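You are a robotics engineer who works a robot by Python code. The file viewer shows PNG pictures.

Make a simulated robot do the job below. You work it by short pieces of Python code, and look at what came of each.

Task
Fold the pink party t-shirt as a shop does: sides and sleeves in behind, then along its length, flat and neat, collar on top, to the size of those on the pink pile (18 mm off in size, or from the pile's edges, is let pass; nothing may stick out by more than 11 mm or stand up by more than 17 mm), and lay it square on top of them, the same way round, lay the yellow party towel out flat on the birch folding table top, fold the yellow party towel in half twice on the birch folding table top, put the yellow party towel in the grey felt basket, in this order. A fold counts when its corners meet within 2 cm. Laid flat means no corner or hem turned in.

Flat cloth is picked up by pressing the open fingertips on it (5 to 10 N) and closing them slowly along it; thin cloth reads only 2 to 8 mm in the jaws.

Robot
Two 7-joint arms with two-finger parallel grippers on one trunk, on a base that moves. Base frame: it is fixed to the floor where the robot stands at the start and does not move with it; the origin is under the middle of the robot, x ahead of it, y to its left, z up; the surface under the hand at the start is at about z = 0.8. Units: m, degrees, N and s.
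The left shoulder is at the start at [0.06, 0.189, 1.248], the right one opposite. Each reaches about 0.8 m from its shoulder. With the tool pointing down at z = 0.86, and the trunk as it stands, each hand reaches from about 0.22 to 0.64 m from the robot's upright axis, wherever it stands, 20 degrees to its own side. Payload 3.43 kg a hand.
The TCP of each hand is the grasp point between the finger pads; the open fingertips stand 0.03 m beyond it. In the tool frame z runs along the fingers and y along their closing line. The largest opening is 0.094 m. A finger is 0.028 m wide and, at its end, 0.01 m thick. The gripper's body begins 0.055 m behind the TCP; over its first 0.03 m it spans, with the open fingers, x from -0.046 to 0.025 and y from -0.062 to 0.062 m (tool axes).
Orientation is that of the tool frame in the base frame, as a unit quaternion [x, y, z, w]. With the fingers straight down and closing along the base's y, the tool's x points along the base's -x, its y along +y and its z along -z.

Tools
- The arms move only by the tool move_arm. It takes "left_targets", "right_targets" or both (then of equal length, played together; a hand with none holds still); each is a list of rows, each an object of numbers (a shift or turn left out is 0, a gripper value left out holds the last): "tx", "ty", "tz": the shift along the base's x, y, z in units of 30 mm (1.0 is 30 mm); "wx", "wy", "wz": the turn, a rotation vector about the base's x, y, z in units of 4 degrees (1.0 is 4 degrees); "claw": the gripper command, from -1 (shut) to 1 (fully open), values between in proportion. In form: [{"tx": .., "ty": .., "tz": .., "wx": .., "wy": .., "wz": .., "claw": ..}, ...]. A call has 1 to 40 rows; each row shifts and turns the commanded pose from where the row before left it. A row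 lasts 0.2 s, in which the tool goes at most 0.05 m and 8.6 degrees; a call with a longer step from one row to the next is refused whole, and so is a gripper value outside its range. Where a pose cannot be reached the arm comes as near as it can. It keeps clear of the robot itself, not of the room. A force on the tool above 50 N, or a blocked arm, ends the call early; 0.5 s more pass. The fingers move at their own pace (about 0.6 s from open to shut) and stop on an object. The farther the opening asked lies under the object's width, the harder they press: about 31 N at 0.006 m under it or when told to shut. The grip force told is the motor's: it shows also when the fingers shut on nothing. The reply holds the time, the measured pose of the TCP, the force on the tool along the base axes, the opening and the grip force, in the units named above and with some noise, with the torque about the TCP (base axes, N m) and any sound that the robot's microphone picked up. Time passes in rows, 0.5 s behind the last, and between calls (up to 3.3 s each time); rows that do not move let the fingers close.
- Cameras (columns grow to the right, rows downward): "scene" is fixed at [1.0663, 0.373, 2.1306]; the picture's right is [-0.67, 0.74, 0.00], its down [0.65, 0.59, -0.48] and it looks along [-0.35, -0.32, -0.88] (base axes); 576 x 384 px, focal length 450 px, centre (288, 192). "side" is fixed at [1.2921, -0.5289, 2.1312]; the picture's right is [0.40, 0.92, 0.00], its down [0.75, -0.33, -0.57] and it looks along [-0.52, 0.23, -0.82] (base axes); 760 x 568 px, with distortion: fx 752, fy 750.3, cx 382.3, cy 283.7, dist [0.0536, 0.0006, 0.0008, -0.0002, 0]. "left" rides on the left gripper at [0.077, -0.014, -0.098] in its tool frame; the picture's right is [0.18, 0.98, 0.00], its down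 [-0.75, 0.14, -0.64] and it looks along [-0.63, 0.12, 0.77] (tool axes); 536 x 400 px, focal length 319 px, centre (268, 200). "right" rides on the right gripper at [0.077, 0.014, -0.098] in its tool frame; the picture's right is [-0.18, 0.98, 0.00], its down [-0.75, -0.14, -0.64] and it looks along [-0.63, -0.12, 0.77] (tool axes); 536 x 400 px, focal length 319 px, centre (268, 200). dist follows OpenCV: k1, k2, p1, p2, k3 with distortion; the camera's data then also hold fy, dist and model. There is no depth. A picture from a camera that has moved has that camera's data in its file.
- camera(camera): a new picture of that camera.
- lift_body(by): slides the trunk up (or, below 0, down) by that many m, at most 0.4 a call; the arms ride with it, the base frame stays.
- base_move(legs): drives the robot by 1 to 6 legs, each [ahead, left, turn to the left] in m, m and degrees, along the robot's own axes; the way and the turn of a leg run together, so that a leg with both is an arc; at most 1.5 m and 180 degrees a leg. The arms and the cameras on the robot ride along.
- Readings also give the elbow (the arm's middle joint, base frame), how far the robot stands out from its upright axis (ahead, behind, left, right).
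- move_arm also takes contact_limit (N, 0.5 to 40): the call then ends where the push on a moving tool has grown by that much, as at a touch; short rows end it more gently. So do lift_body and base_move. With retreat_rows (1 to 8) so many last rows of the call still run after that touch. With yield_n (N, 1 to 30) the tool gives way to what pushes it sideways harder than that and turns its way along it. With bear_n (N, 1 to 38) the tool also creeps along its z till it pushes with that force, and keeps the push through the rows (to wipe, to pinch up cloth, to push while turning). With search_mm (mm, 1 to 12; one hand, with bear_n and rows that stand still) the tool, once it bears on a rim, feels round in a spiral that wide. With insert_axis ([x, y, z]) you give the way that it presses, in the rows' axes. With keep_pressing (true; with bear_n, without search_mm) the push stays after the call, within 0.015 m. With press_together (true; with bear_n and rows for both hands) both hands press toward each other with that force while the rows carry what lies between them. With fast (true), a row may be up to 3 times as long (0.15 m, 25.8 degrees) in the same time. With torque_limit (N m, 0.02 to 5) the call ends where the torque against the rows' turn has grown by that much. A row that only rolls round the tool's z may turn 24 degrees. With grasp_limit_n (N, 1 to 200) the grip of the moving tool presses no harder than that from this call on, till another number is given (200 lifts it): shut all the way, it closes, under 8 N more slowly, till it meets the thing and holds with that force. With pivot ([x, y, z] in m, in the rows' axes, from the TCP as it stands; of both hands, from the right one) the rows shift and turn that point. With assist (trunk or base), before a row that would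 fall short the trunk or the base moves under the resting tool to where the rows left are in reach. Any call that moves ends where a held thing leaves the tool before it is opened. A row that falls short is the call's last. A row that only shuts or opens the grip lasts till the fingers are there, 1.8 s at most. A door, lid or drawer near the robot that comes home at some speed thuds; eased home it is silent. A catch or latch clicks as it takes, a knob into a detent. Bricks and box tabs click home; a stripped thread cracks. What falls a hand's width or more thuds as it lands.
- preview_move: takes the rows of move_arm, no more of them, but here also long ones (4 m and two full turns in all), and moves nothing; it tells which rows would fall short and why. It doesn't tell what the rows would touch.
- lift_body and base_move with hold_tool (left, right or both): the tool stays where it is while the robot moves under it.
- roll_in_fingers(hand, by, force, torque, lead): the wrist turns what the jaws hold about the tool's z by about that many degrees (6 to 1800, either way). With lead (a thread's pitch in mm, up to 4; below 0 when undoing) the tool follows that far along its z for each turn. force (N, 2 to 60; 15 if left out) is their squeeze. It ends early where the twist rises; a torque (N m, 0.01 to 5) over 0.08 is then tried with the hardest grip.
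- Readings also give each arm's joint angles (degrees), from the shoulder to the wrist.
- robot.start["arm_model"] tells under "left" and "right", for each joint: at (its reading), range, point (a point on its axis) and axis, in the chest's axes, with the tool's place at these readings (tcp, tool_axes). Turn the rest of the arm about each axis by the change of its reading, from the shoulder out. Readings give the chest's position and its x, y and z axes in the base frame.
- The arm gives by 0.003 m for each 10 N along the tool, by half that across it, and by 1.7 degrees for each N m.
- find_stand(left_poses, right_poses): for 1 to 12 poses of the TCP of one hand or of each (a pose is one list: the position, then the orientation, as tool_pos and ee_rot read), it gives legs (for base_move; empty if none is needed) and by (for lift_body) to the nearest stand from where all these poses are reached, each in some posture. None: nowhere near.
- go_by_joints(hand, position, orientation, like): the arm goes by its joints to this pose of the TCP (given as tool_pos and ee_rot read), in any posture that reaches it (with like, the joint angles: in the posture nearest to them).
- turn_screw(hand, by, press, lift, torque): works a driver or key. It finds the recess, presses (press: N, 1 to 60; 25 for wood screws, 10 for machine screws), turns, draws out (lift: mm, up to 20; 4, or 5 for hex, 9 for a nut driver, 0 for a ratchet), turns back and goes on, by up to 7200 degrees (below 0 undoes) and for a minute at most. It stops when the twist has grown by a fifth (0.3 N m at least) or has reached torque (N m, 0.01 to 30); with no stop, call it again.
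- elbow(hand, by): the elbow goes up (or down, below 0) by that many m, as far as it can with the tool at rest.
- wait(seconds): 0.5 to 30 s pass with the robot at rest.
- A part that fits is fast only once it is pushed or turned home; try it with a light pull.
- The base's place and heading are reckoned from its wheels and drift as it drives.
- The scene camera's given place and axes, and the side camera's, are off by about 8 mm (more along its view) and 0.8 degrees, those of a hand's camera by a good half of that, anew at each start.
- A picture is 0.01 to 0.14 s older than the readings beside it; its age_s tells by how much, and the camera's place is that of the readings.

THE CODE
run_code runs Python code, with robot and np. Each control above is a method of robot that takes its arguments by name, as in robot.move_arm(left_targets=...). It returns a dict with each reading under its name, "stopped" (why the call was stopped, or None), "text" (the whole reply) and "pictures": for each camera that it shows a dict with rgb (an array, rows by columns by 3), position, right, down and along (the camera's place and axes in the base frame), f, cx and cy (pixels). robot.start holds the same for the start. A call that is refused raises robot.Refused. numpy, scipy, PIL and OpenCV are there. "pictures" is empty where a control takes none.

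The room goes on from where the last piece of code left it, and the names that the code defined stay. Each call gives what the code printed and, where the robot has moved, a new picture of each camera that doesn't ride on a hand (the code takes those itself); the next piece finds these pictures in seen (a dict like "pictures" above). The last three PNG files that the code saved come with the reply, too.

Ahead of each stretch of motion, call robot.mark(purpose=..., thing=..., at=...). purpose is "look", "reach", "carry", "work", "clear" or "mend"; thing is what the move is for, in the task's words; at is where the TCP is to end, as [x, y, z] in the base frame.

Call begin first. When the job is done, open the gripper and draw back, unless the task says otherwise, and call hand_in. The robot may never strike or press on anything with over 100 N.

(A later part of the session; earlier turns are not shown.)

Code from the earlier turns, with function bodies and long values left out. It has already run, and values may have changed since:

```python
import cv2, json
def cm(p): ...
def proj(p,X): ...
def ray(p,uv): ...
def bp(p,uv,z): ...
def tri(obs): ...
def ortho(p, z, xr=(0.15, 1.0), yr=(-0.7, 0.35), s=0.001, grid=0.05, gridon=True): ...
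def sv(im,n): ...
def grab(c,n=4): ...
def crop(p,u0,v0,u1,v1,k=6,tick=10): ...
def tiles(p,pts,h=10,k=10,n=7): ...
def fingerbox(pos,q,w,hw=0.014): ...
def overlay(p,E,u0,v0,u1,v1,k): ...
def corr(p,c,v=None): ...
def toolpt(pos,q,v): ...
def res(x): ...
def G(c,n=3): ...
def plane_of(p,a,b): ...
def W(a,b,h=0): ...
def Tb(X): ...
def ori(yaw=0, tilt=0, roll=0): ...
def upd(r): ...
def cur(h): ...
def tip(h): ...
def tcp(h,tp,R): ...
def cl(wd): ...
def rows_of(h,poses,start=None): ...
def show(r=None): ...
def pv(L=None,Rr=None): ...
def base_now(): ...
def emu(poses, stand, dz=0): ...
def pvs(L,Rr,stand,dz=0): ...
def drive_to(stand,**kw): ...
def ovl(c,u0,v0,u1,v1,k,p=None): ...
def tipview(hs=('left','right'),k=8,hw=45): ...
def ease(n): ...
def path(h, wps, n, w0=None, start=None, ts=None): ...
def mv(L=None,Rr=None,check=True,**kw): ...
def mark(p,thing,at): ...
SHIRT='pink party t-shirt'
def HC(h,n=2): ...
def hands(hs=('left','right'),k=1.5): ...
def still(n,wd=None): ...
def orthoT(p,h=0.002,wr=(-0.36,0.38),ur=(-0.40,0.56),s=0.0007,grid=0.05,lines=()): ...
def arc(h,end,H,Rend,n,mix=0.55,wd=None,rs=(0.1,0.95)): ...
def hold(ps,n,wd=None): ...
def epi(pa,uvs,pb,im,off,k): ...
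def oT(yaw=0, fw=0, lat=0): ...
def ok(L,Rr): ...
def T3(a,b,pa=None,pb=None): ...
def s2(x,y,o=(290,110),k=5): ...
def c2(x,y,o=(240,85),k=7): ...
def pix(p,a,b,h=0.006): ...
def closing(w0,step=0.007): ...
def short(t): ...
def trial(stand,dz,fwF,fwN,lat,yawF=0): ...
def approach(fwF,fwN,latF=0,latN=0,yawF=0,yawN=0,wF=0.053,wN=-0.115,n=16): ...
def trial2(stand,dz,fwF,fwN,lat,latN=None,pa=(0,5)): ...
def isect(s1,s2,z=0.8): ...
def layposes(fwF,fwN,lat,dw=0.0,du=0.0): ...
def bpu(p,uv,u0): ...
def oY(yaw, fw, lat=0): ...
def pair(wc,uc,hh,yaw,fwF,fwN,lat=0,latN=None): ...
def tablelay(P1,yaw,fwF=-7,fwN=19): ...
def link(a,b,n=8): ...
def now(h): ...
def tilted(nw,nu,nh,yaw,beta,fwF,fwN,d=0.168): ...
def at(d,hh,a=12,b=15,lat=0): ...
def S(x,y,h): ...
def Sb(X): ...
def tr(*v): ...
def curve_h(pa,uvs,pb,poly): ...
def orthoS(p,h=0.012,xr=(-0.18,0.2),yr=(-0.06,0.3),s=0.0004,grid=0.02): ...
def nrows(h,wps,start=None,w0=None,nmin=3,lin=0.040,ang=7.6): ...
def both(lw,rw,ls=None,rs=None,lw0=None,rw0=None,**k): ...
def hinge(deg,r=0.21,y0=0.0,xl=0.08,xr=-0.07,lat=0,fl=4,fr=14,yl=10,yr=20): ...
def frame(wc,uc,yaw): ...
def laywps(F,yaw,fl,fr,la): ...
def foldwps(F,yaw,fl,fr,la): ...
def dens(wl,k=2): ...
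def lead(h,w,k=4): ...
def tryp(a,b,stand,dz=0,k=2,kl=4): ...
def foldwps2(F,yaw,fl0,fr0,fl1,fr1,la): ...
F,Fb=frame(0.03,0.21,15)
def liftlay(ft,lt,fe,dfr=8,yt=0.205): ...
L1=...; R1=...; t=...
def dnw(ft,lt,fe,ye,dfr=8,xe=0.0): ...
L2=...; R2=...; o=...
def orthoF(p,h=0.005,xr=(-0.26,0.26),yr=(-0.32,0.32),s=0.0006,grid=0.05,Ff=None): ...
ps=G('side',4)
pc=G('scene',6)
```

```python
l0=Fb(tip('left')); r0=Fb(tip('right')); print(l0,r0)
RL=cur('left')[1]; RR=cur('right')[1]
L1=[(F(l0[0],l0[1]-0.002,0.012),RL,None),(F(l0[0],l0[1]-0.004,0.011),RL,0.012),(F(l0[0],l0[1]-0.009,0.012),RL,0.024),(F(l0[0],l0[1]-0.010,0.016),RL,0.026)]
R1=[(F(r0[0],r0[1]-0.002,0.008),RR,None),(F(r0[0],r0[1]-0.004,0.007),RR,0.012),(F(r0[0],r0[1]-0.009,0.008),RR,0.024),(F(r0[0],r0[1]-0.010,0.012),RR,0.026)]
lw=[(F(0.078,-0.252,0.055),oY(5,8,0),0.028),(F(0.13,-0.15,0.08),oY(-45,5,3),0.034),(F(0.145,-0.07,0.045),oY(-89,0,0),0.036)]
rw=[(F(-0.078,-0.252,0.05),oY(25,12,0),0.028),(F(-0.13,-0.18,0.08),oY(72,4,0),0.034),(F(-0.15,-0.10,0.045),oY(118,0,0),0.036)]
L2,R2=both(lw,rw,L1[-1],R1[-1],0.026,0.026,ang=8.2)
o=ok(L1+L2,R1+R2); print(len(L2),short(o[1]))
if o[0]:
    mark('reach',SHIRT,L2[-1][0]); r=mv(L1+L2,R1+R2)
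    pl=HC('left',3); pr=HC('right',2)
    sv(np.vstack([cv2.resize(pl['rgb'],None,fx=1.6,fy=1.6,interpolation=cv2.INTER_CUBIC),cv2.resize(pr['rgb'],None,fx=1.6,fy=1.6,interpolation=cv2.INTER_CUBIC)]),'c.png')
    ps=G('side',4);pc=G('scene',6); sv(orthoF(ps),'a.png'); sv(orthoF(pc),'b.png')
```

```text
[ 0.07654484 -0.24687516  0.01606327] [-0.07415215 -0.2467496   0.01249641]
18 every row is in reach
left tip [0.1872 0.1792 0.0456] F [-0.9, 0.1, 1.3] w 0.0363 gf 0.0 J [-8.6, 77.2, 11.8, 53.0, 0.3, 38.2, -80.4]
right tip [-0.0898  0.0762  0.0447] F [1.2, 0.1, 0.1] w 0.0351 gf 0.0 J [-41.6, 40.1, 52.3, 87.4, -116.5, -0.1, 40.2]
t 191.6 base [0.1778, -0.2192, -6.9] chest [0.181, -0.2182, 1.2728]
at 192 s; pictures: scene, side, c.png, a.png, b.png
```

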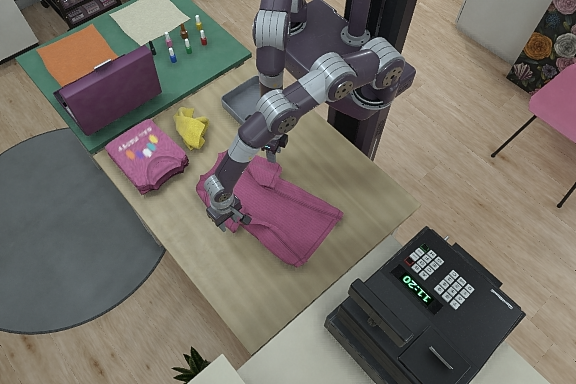

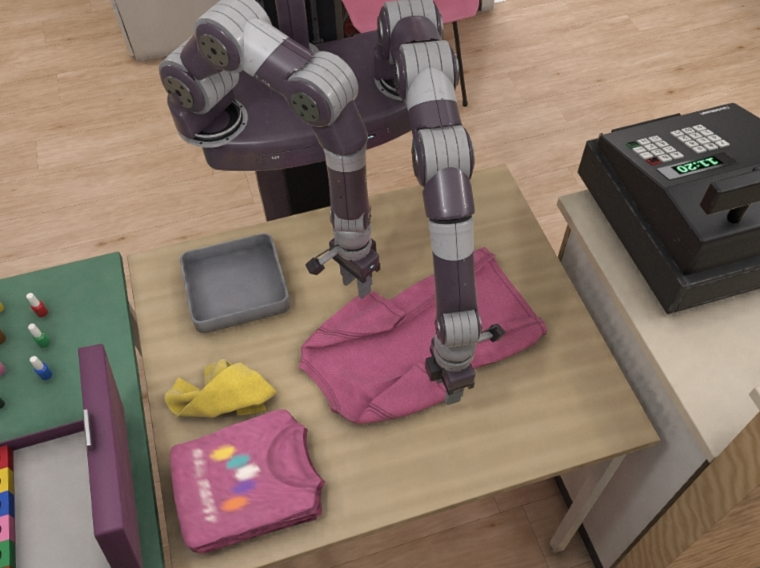

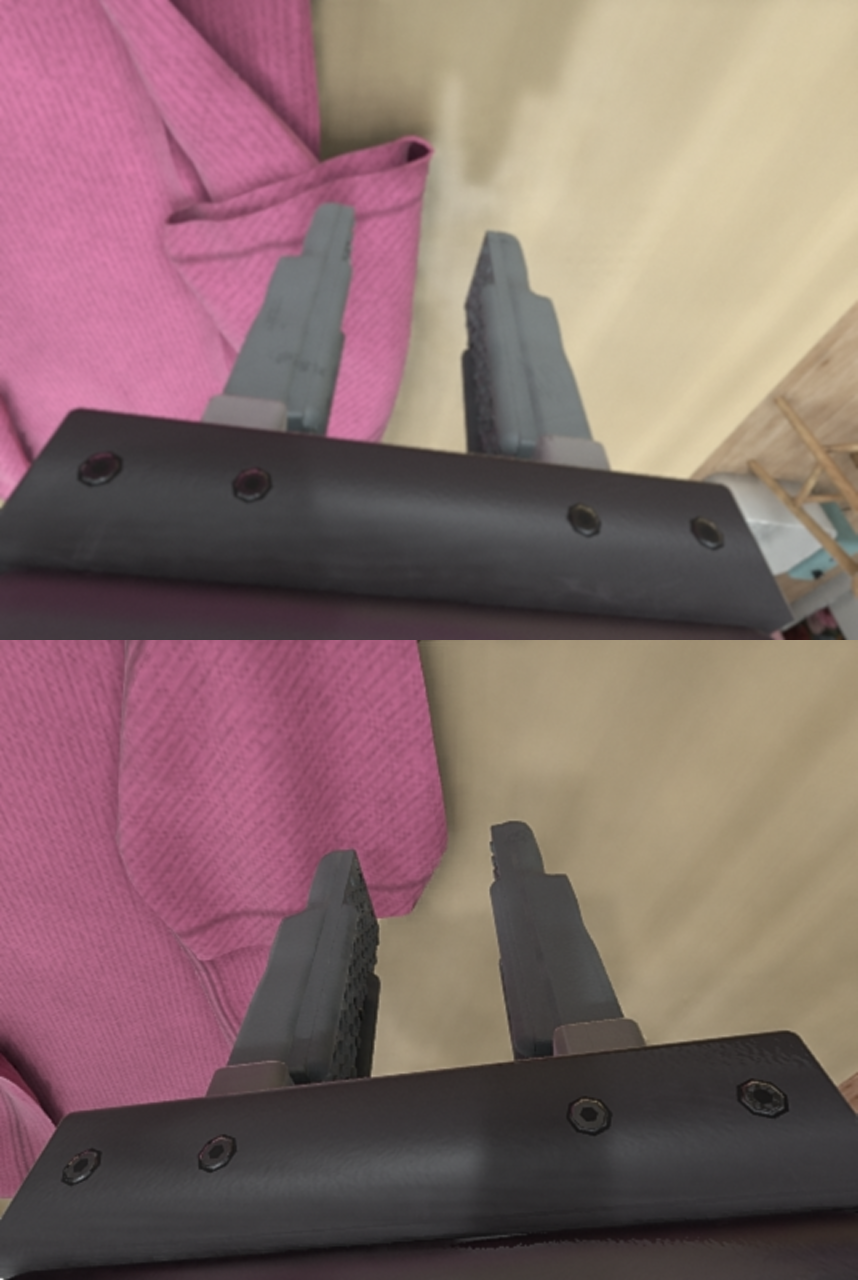

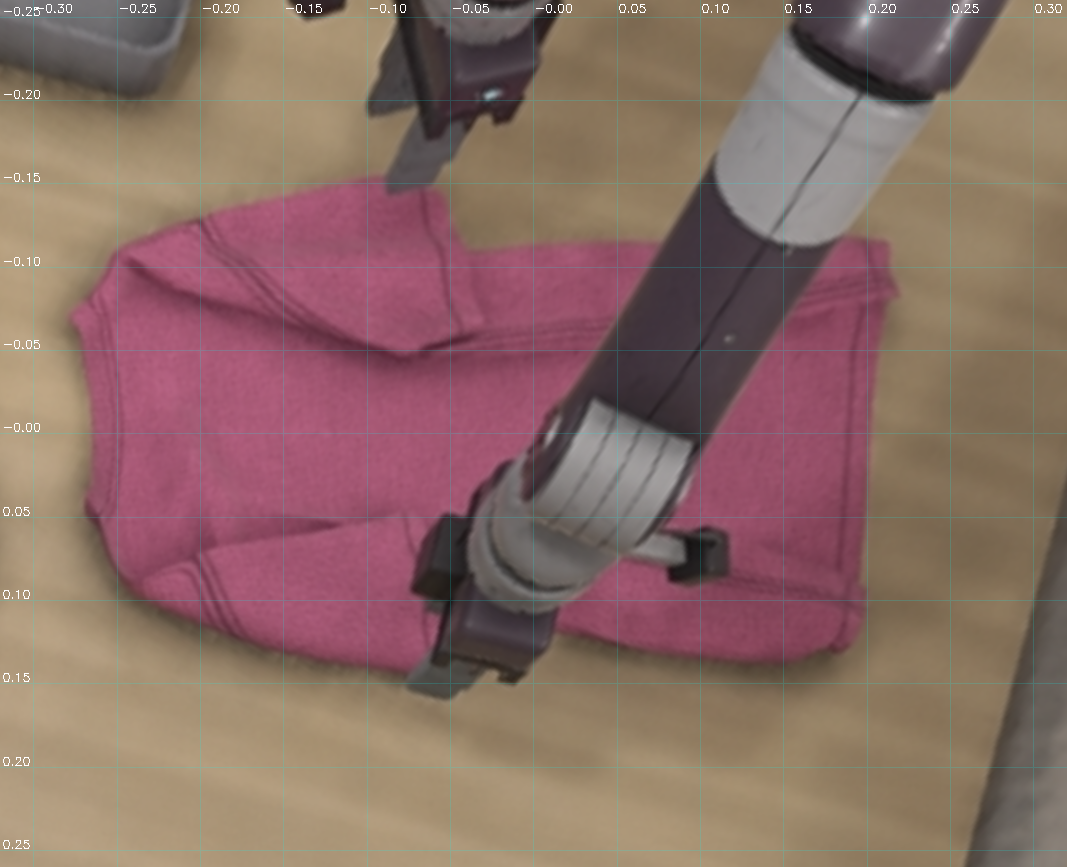

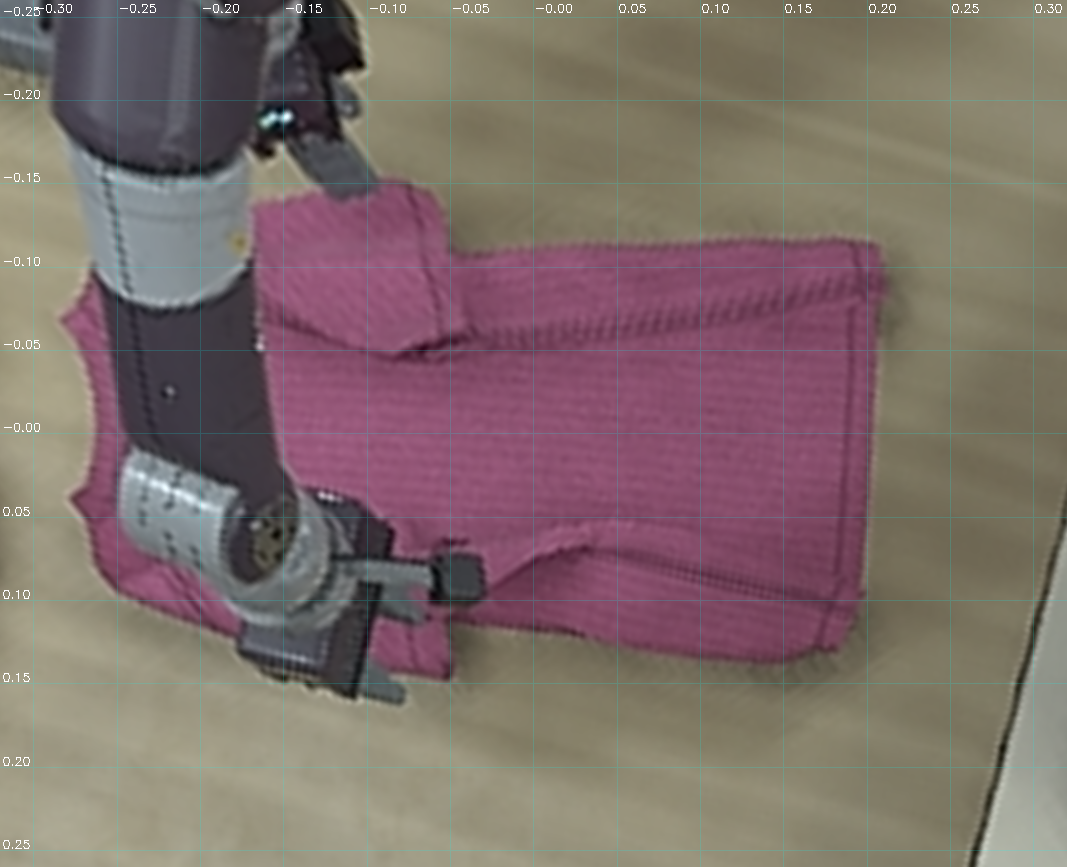

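```python
print('far tip',np.round(Fb(tri([(pl,(270,94)),(pc,proj(pc,F(0.148,-0.051,0.005))[0])])[0]),3))
sv(np.hstack([orthoF(pl,0.005,xr=(0.02,0.2),yr=(-0.17,0.02),s=0.0003,grid=0.01),orthoF(pr,0.005,xr=(-0.2,-0.02),yr=(-0.19,0.0),s=0.0003,grid=0.01)[:600,:634]]),'a.png')
```

```text
far tip [ 0.154 -0.045  0.024]
Traceback (most recent call last):
  File "code85", line 2, in <module>
    sv(np.hstack([orthoF(pl,0.005,xr=(0.02,0.2),yr=(-0.17,0.02),s=0.0003,grid=0.01),orthoF(pr,0.005,xr=(-0.2,-0.02),yr=(-0.19,0.0),s=0.0003,grid=0.01)[:600,:634]]),'a.png')
       ~~~~~~~~~^^^^^^^^^^^^^^^^^^^^^^^^^^^^^^^^^^^^^^^^^^^^^^^^^^^^^^^^^^^^^^^^^^^^^^^^^^^^^^^^^^^^^^^^^^^^^^^^^^^^^^^^^^^^^^^^^^^^^^^^^^^^^^^^^^^^^^^^^^^^^^^^^^^
ValueError: all the input array dimensions except for the concatenation axis must match exactly, but along dimension 0, the array at index 0 has size 601 and the array at index 1 has size 600
at 192 s; pictures: none, as the robot has not moved
```

```python
def hs(*ims):
    m=min(i.shape[0] for i in ims); return np.hstack([i[:m] for i in ims])
def trF(*v): return np.round(Fb(tri(list(v))[0]),3)
pl=HC('left',3); pr=HC('right',2)
print('far tip',trF((pl,(270,94)),(pc,proj(pc,F(0.148,-0.052,0.005))[0]),(Q0,(456,397)) if False else (pc,proj(pc,F(0.148,-0.052,0.005))[0])))
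print('near tip',trF((pr,(258,172)),(ps,proj(ps,F(-0.14,-0.054,0.005))[0])),'near bend',trF((pr,(279,130)),(ps,proj(ps,F(-0.152,-0.085,0.005))[0])))
sv(hs(orthoF(pl,0.016,xr=(0.02,0.2),yr=(-0.17,0.02),s=0.0003,grid=0.01),orthoF(pr,0.010,xr=(-0.2,-0.02),yr=(-0.19,0.0),s=0.0003,grid=0.01)),'a.png')
sv(hs(orthoF(pc,0.016,xr=(0.02,0.2),yr=(-0.17,0.02),s=0.0003,grid=0.01),orthoF(ps,0.010,xr=(-0.2,-0.02),yr=(-0.19,0.0),s=0.0003,grid=0.01)),'b.png')
```

```text
far tip [ 0.153 -0.046  0.024]
near tip [-0.146 -0.05  -0.006] near bend [-0.159 -0.081 -0.006]
at 192 s; pictures: a.png, b.png
```

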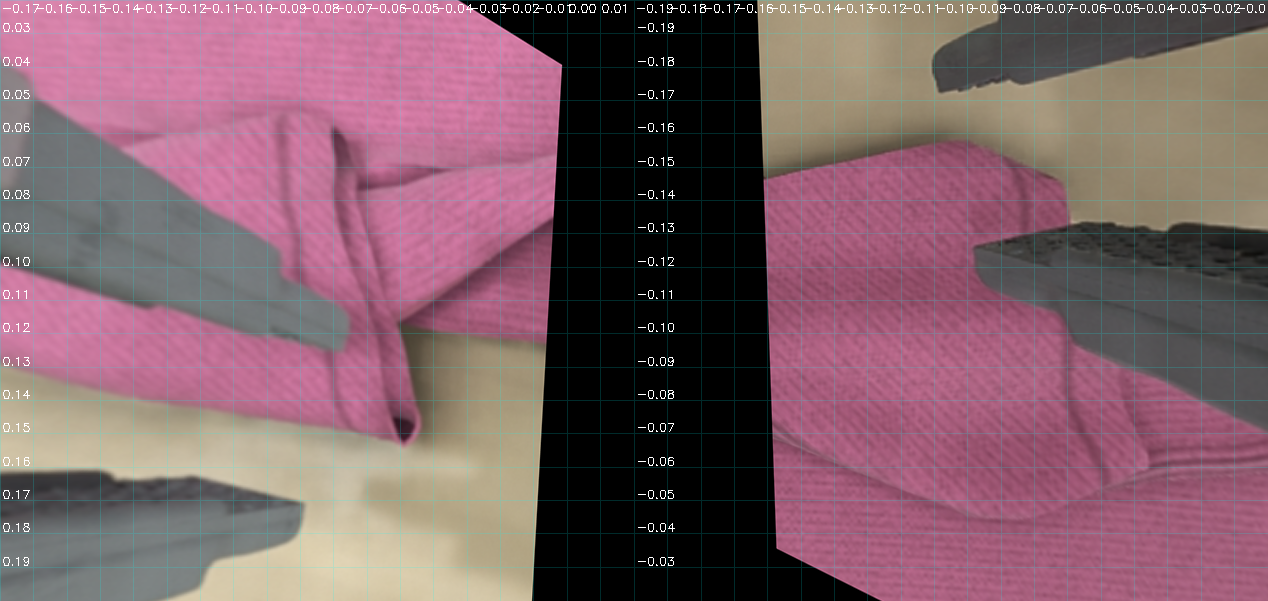

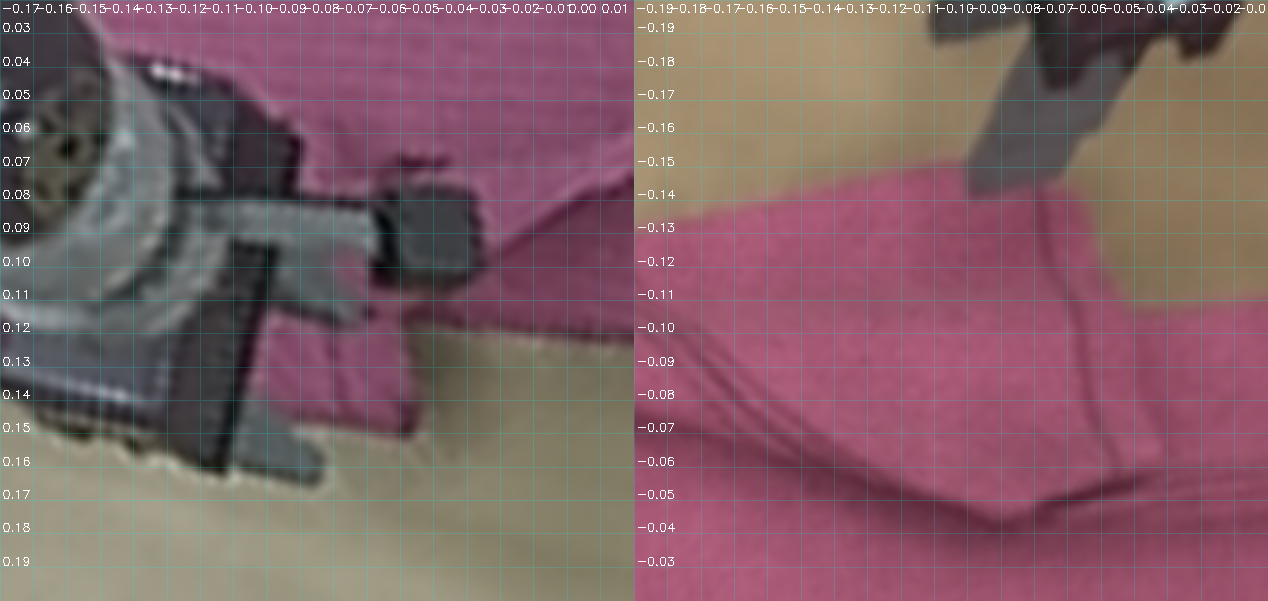

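```python
L,Rr=both([(F(0.147,-0.067,0.008),oY(-86,0,0),None)],[(F(-0.154,-0.098,0.002),oY(118,0,0),None)],lin=0.02)
mark('reach',SHIRT,L[-1][0]); r=mv(L,Rr)
rows=still(4)+closing(0.035,0.006)+still(1)
r=upd(robot.move_arm(left_targets=rows,right_targets=rows,bear_n=6)); show(r); print(r['stopped'])
pl=HC('left',3); pr=HC('right',2)
sv(np.vstack([crop(pl,120,30,420,230,3),crop(pr,120,30,420,230,3)]),'a.png')
print(Fb(tip('left')),Fb(tip('right')))
```

```text
left tip [0.1887 0.1836 0.0078] F [-0.6, 0.2, 1.3] w 0.0363 gf 0.0 J [-8.2, 85.4, 9.9, 46.3, 0.1, 38.5, -77.7]
right tip [-0.0934  0.0751  0.0018] F [1.1, 0.2, -0.1] w 0.0351 gf 0.1 J [-41.9, 45.3, 59.6, 75.0, -115.4, -0.1, 39.0]
t 192.8 base [0.1778, -0.2192, -6.9] chest [0.1809, -0.2182, 1.2728]
left tip [0.189  0.1831 0.0059] F [-1.7, 0.5, 5.5] w 0.0036 gf 20.9 J [-8.2, 86.2, 9.5, 45.5, 0.1, 38.9, -77.8]
right tip [-0.093   0.0756 -0.0017] F [0.6, 0.0, 5.3] w 0.0024 gf 31.7 J [-41.8, 46.5, 59.0, 74.5, -115.2, -0.1, 38.6]
t 195.6 base [0.1778, -0.2192, -6.9] chest [0.1803, -0.218, 1.2726]
None
[ 0.14663656 -0.06710458  0.0059003 ] [-0.15359966 -0.09796926 -0.00169994]
at 196 s; pictures: scene, side, a.png
```

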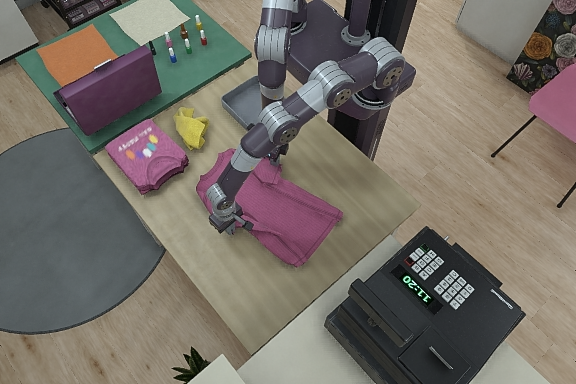

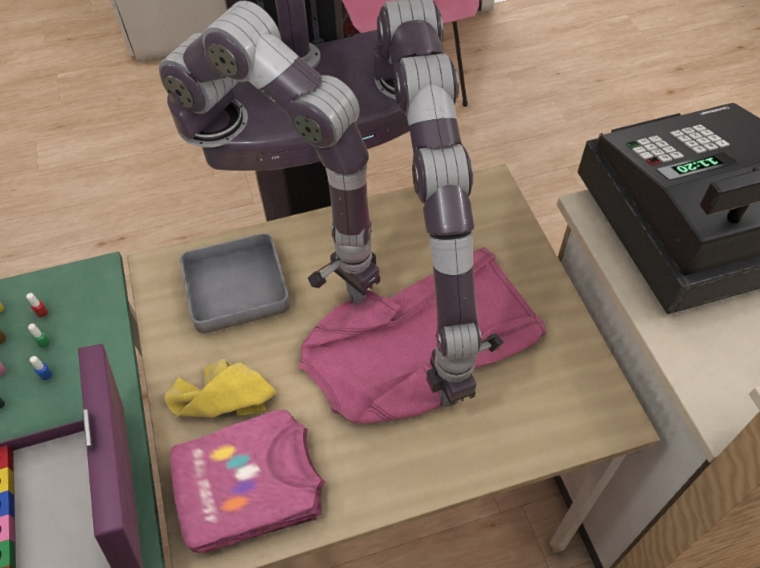

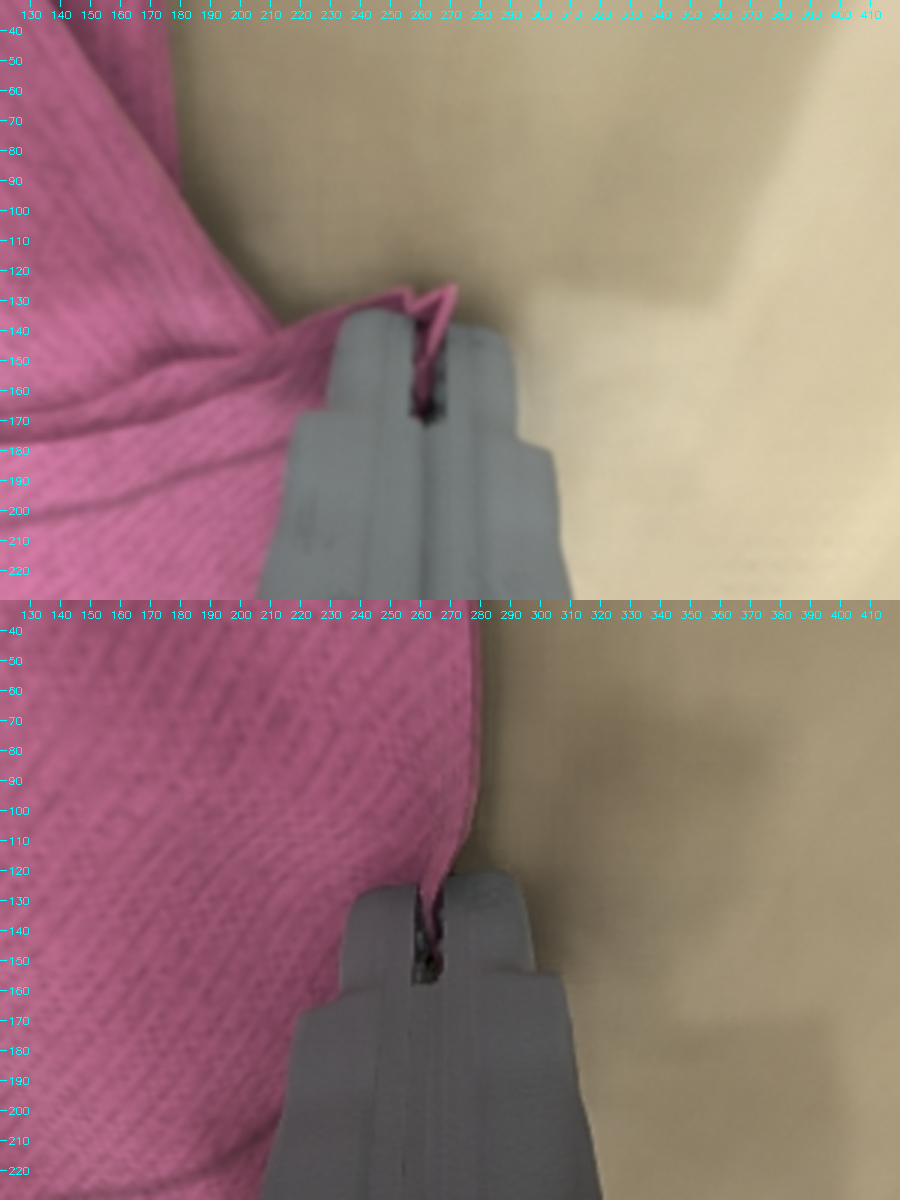

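```python
lw=[(F(0.16,-0.069,0.022),oY(-86,0,0),None),(F(0.188,-0.078,0.03),oY(-86,0,0),None)]
rw=[(F(-0.135,-0.103,0.05),oY(106,0,0),None),(F(-0.065,-0.132,0.088),oY(76,2,0),None),(F(0.0,-0.163,0.06),oY(46,4,6),None),(F(0.032,-0.179,0.016),oY(33,5,12),None)]
L,Rr=both(lw,rw,ang=7.8)
o=ok(L,Rr); print(len(L),short(o[1]))
if o[0]:
    mark('work',SHIRT,Rr[-1][0]); r=mv(L,Rr)
    pl=HC('left',3); pr=HC('right',2)
    sv(np.vstack([cv2.resize(pl['rgb'],None,fx=1.6,fy=1.6,interpolation=cv2.INTER_CUBIC),cv2.resize(pr['rgb'],None,fx=1.6,fy=1.6,interpolation=cv2.INTER_CUBIC)]),'c.png')
    ps=G('side',4);pc=G('scene',6); sv(orthoF(ps),'a.png'); sv(orthoF(pc),'b.png')
```

```text
18 every row is in reach
left tip [0.232  0.1835 0.0289] F [-0.7, 0.1, 1.3] w 0.0035 gf 21.0 J [-7.6, 96.6, -1.0, 31.9, -0.2, 52.0, -78.1]
right tip [0.1068 0.0445 0.0141] F [0.7, -0.2, 0.0] w 0.0024 gf 30.8 J [-14.9, 88.2, -15.2, 88.1, -142.9, -21.8, 127.0]
t 200.3 base [0.1778, -0.2192, -6.9] chest [0.1819, -0.2186, 1.273]
at 200 s; pictures: scene, side, c.png, a.png, b.png
```

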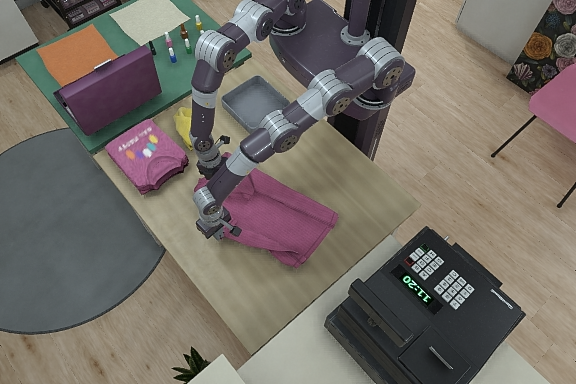

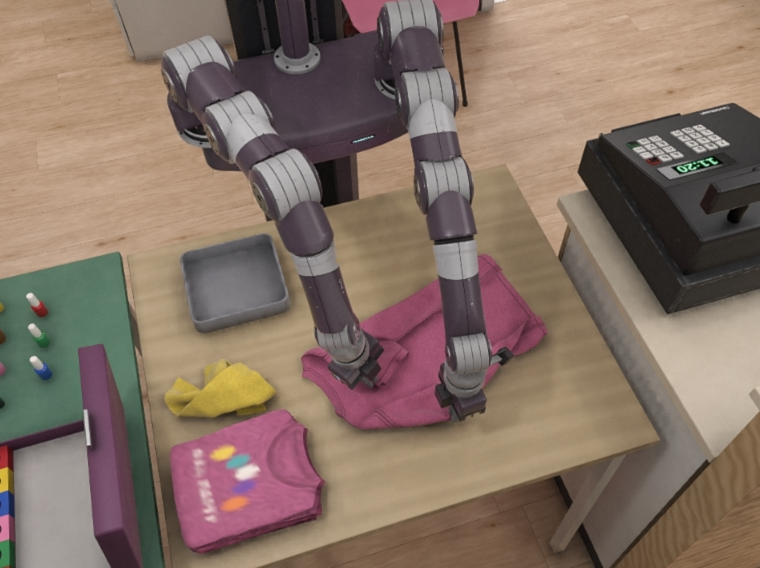

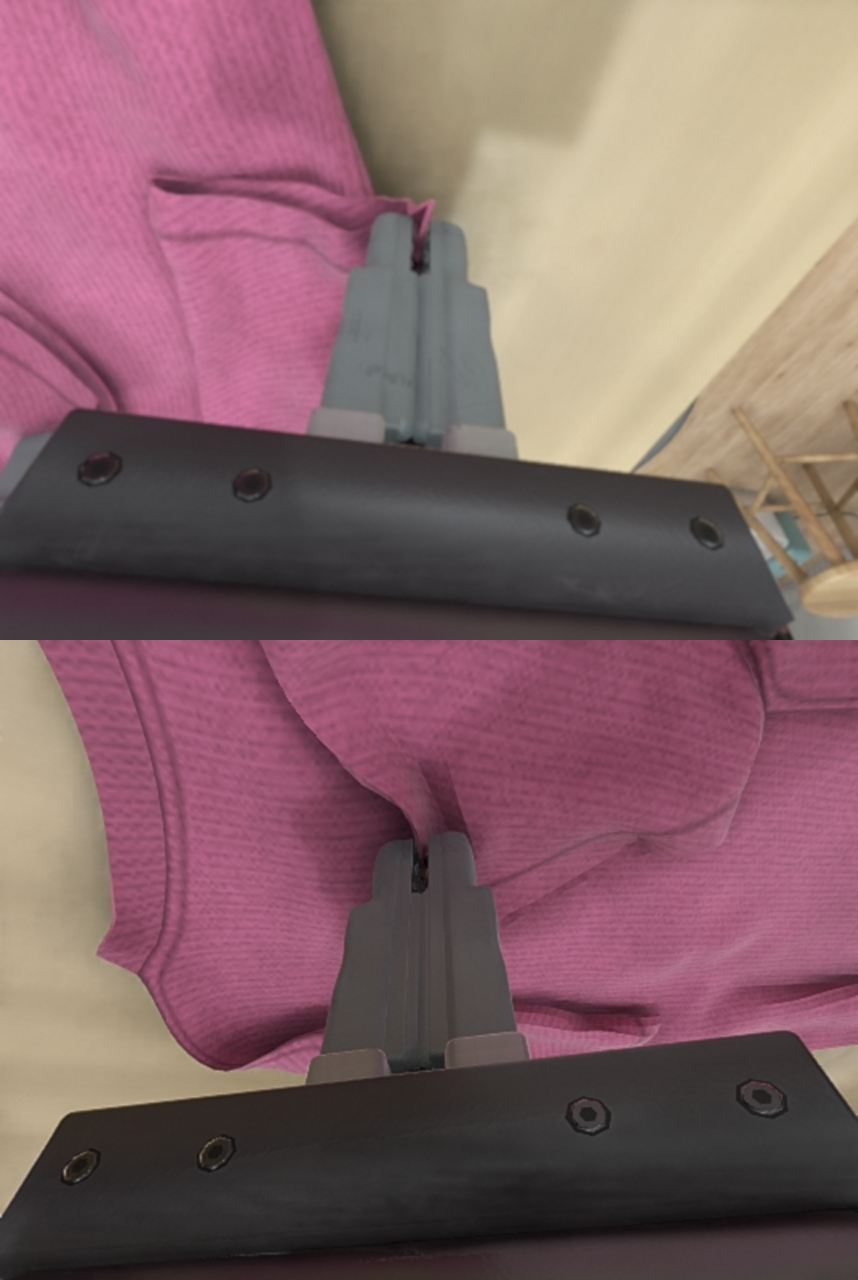

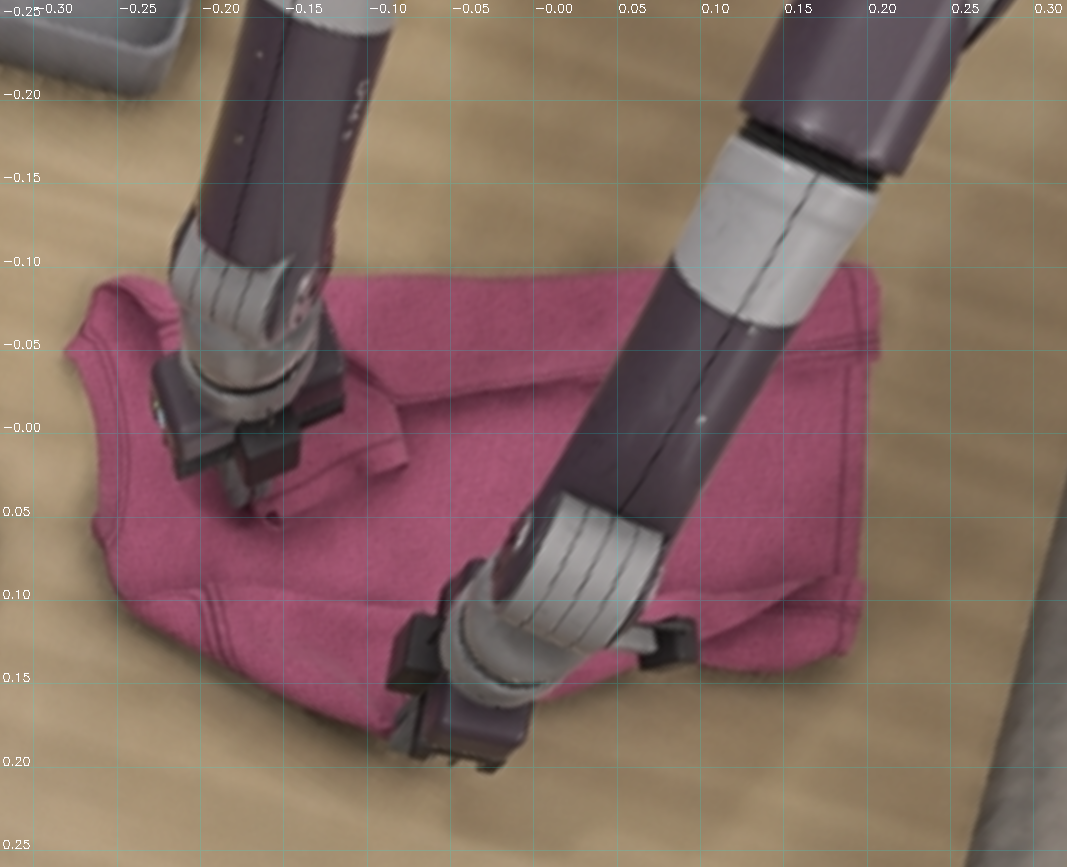

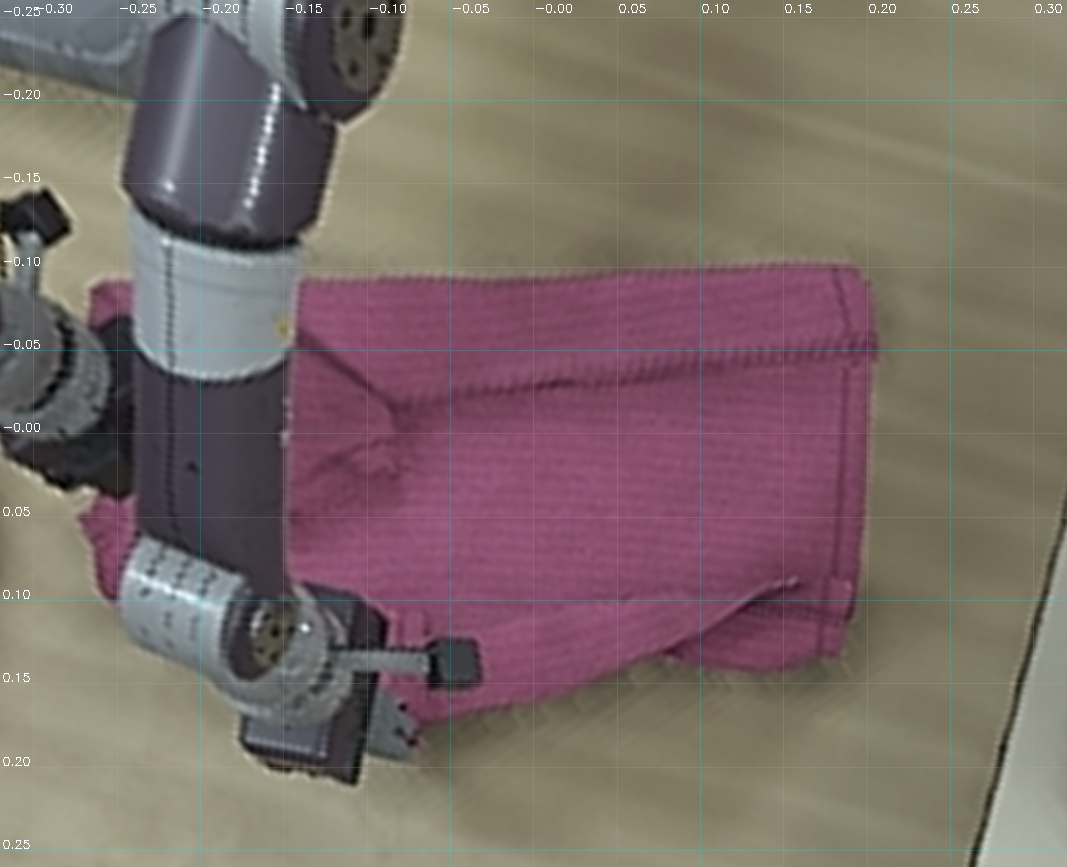

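```python
Rr=path('right',[(F(0.051,-0.176,0.008),oY(36,5,14),None)],4)
mark('work',SHIRT,Rr[-1][0]); r=mv(None,Rr)
pr=HC('right',2)
sv(cv2.resize(pr['rgb'],None,fx=1.6,fy=1.6,interpolation=cv2.INTER_CUBIC),'c.png')
ps=G('side',4);pc=G('scene',6); sv(orthoF(ps,0.008,xr=(-0.15,0.22),yr=(-0.31,0.24),s=0.0005),'a.png'); sv(orthoF(pc,0.008,xr=(-0.15,0.22),yr=(-0.31,0.24),s=0.0005),'b.png')
```

```text
left tip [0.2319 0.1835 0.0287] F [-0.7, 0.2, 1.1] w 0.0035 gf 21.8 J [-7.6, 96.6, -1.0, 31.9, -0.2, 52.0, -78.1]
right tip [0.125  0.0528 0.0079] F [1.1, -0.1, -0.1] w 0.0024 gf 31.3 J [-14.6, 92.8, -16.5, 78.5, -149.4, -29.2, 131.0]
t 201.7 base [0.1778, -0.2192, -6.9] chest [0.1819, -0.2186, 1.273]
at 202 s; pictures: scene, side, c.png, a.png, b.png
```

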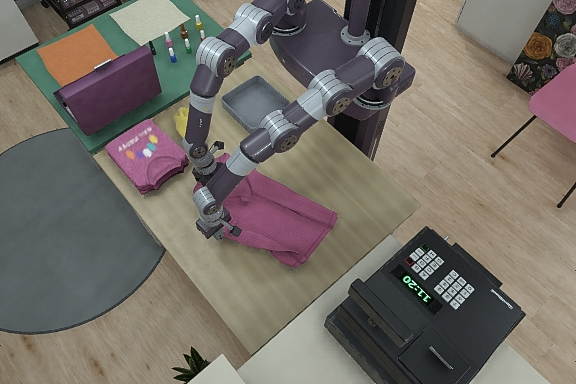

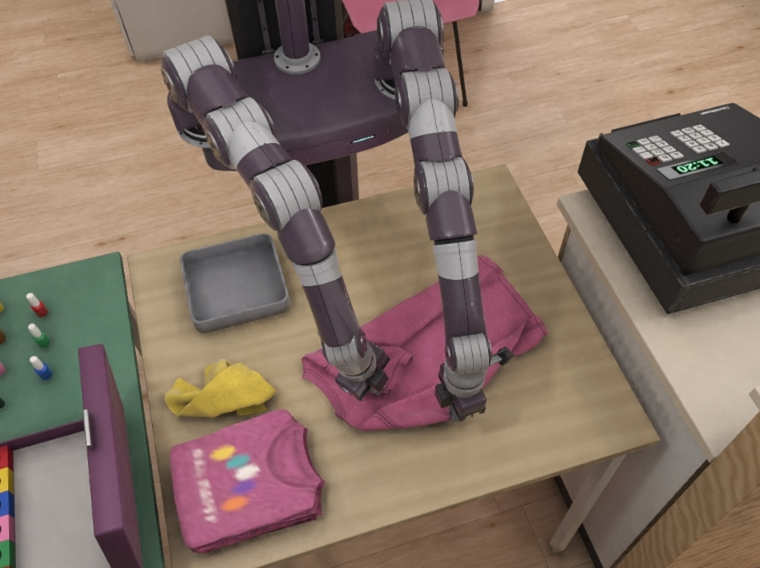

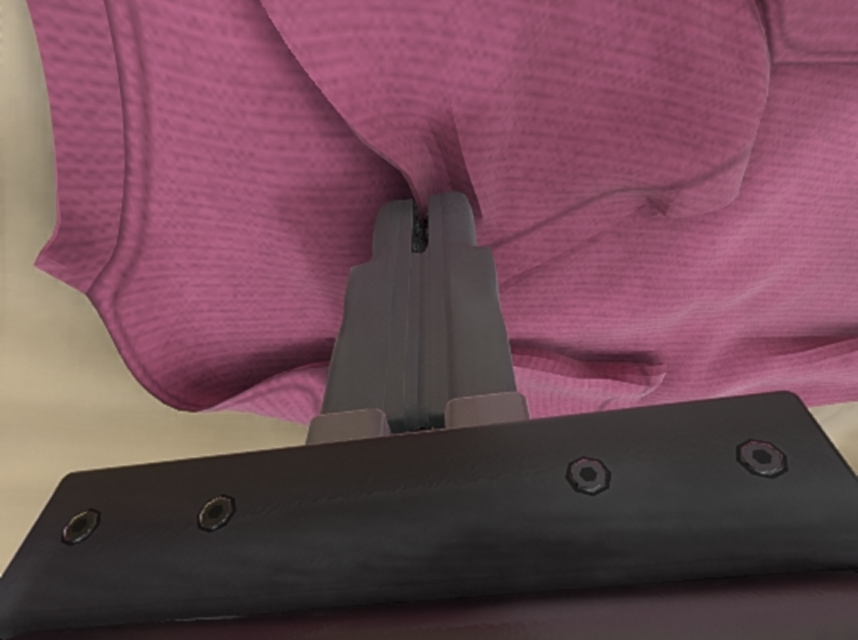

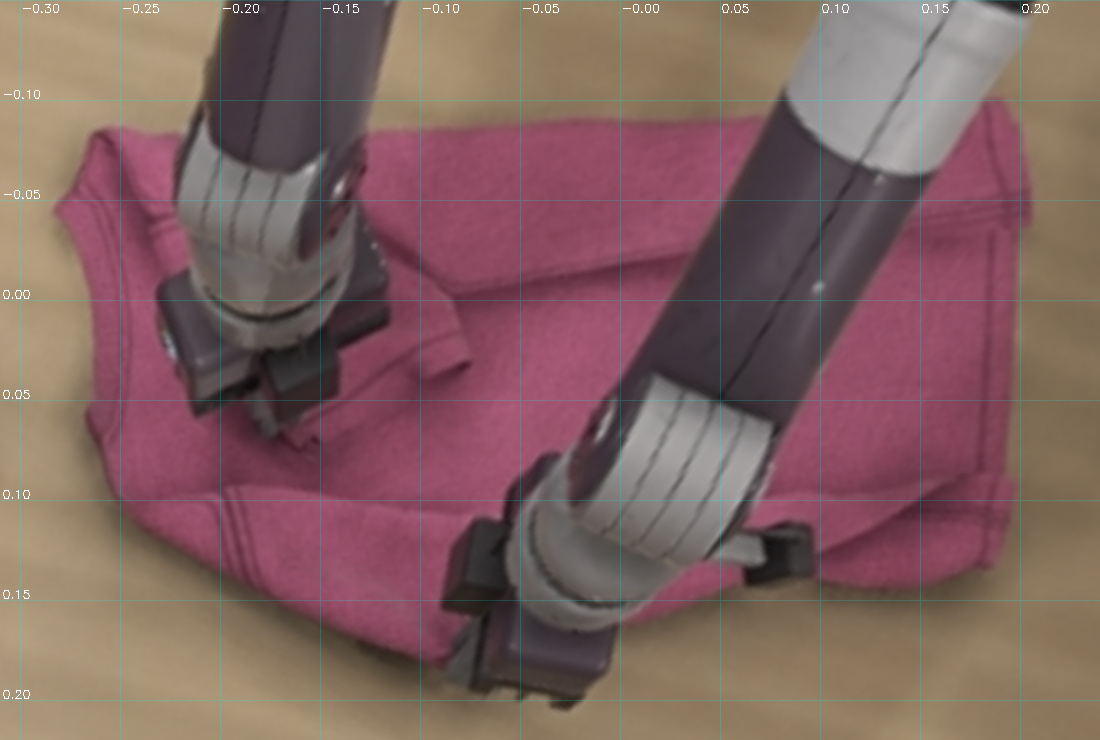

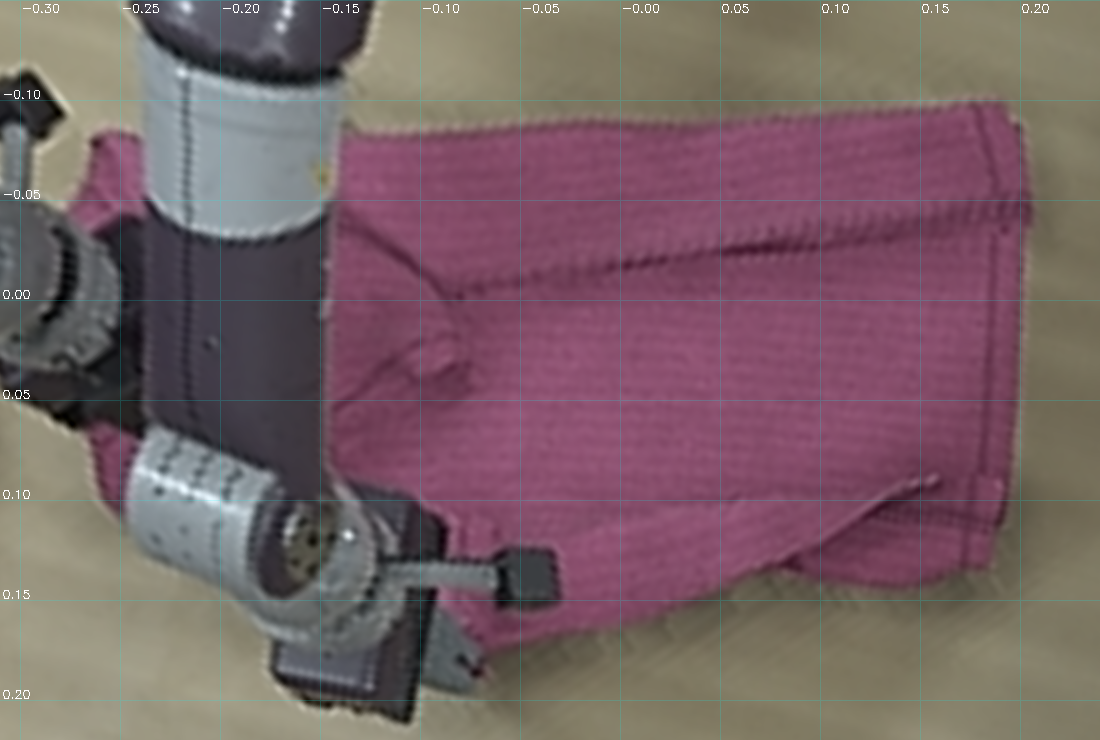

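```python
r0=Fb(tip('right')); RR=cur('right')[1]
R1=[(F(r0[0]+0.001,r0[1]-0.003,0.008),RR,0.012),(F(r0[0]+0.003,r0[1]-0.008,0.008),RR,0.022),(F(r0[0]+0.004,r0[1]-0.011,0.013),RR,0.026)]
rw=[(F(r0[0],r0[1]-0.025,0.06),oY(38,5,14),0.028),(W(0.0,-0.12,0.14),oY(40,5,8),0.034),(W(-0.06,-0.18,0.16),oY(35,5,5),0.036)]
R2=path('right',rw,nrows('right',rw,R1[-1]),w0=0.026,start=R1[-1])
lw=[(F(0.165,-0.115,0.11),oY(-72,0,0),None),(F(0.09,-0.158,0.152),oY(-48,0,0),None),(F(0.0,-0.163,0.112),oY(-24,2,2),None),(F(-0.054,-0.16,0.027),oY(-11,3,5),None)]
L2=path('left',lw,nrows('left',lw,lin=0.036))
k=6; L=[(tip('left'),cur('left')[1],None)]*k+L2; Rr=R1+R2; Rr=Rr+[Rr[-1]]*(len(L)-len(Rr))
o=ok(L,Rr); print(len(L),len(R2),short(o[1]))
if o[0]:
    mark('work',SHIRT,L[-1][0]); r=mv(L,Rr)
    pl=HC('left',2)
    sv(cv2.resize(pl['rgb'],None,fx=1.6,fy=1.6,interpolation=cv2.INTER_CUBIC),'c.png')
    ps=G('side',4);pc=G('scene',6); sv(orthoF(ps,0.008,xr=(-0.15,0.22),yr=(-0.31,0.24),s=0.0005),'a.png'); sv(orthoF(pc,0.008,xr=(-0.15,0.22),yr=(-0.31,0.24),s=0.0005),'b.png')
```

```text
23 15 every row is in reach
left tip [0.0178 0.0405 0.0276] F [0.2, 0.2, 0.0] w 0.0034 gf 20.5 J [-36.2, 58.6, 32.5, 74.7, -22.6, 14.9, 47.1]
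right tip [-0.0597 -0.1806  0.1593] F [0.8, -0.5, 0.1] w 0.0354 gf 0.1 J [19.6, 30.8, 26.3, 124.2, -89.3, -7.2, 34.5]
t 206.9 base [0.1778, -0.2192, -6.9] chest [0.1802, -0.2203, 1.2732]
at 207 s; pictures: scene, side, c.png, a.png, b.png
```

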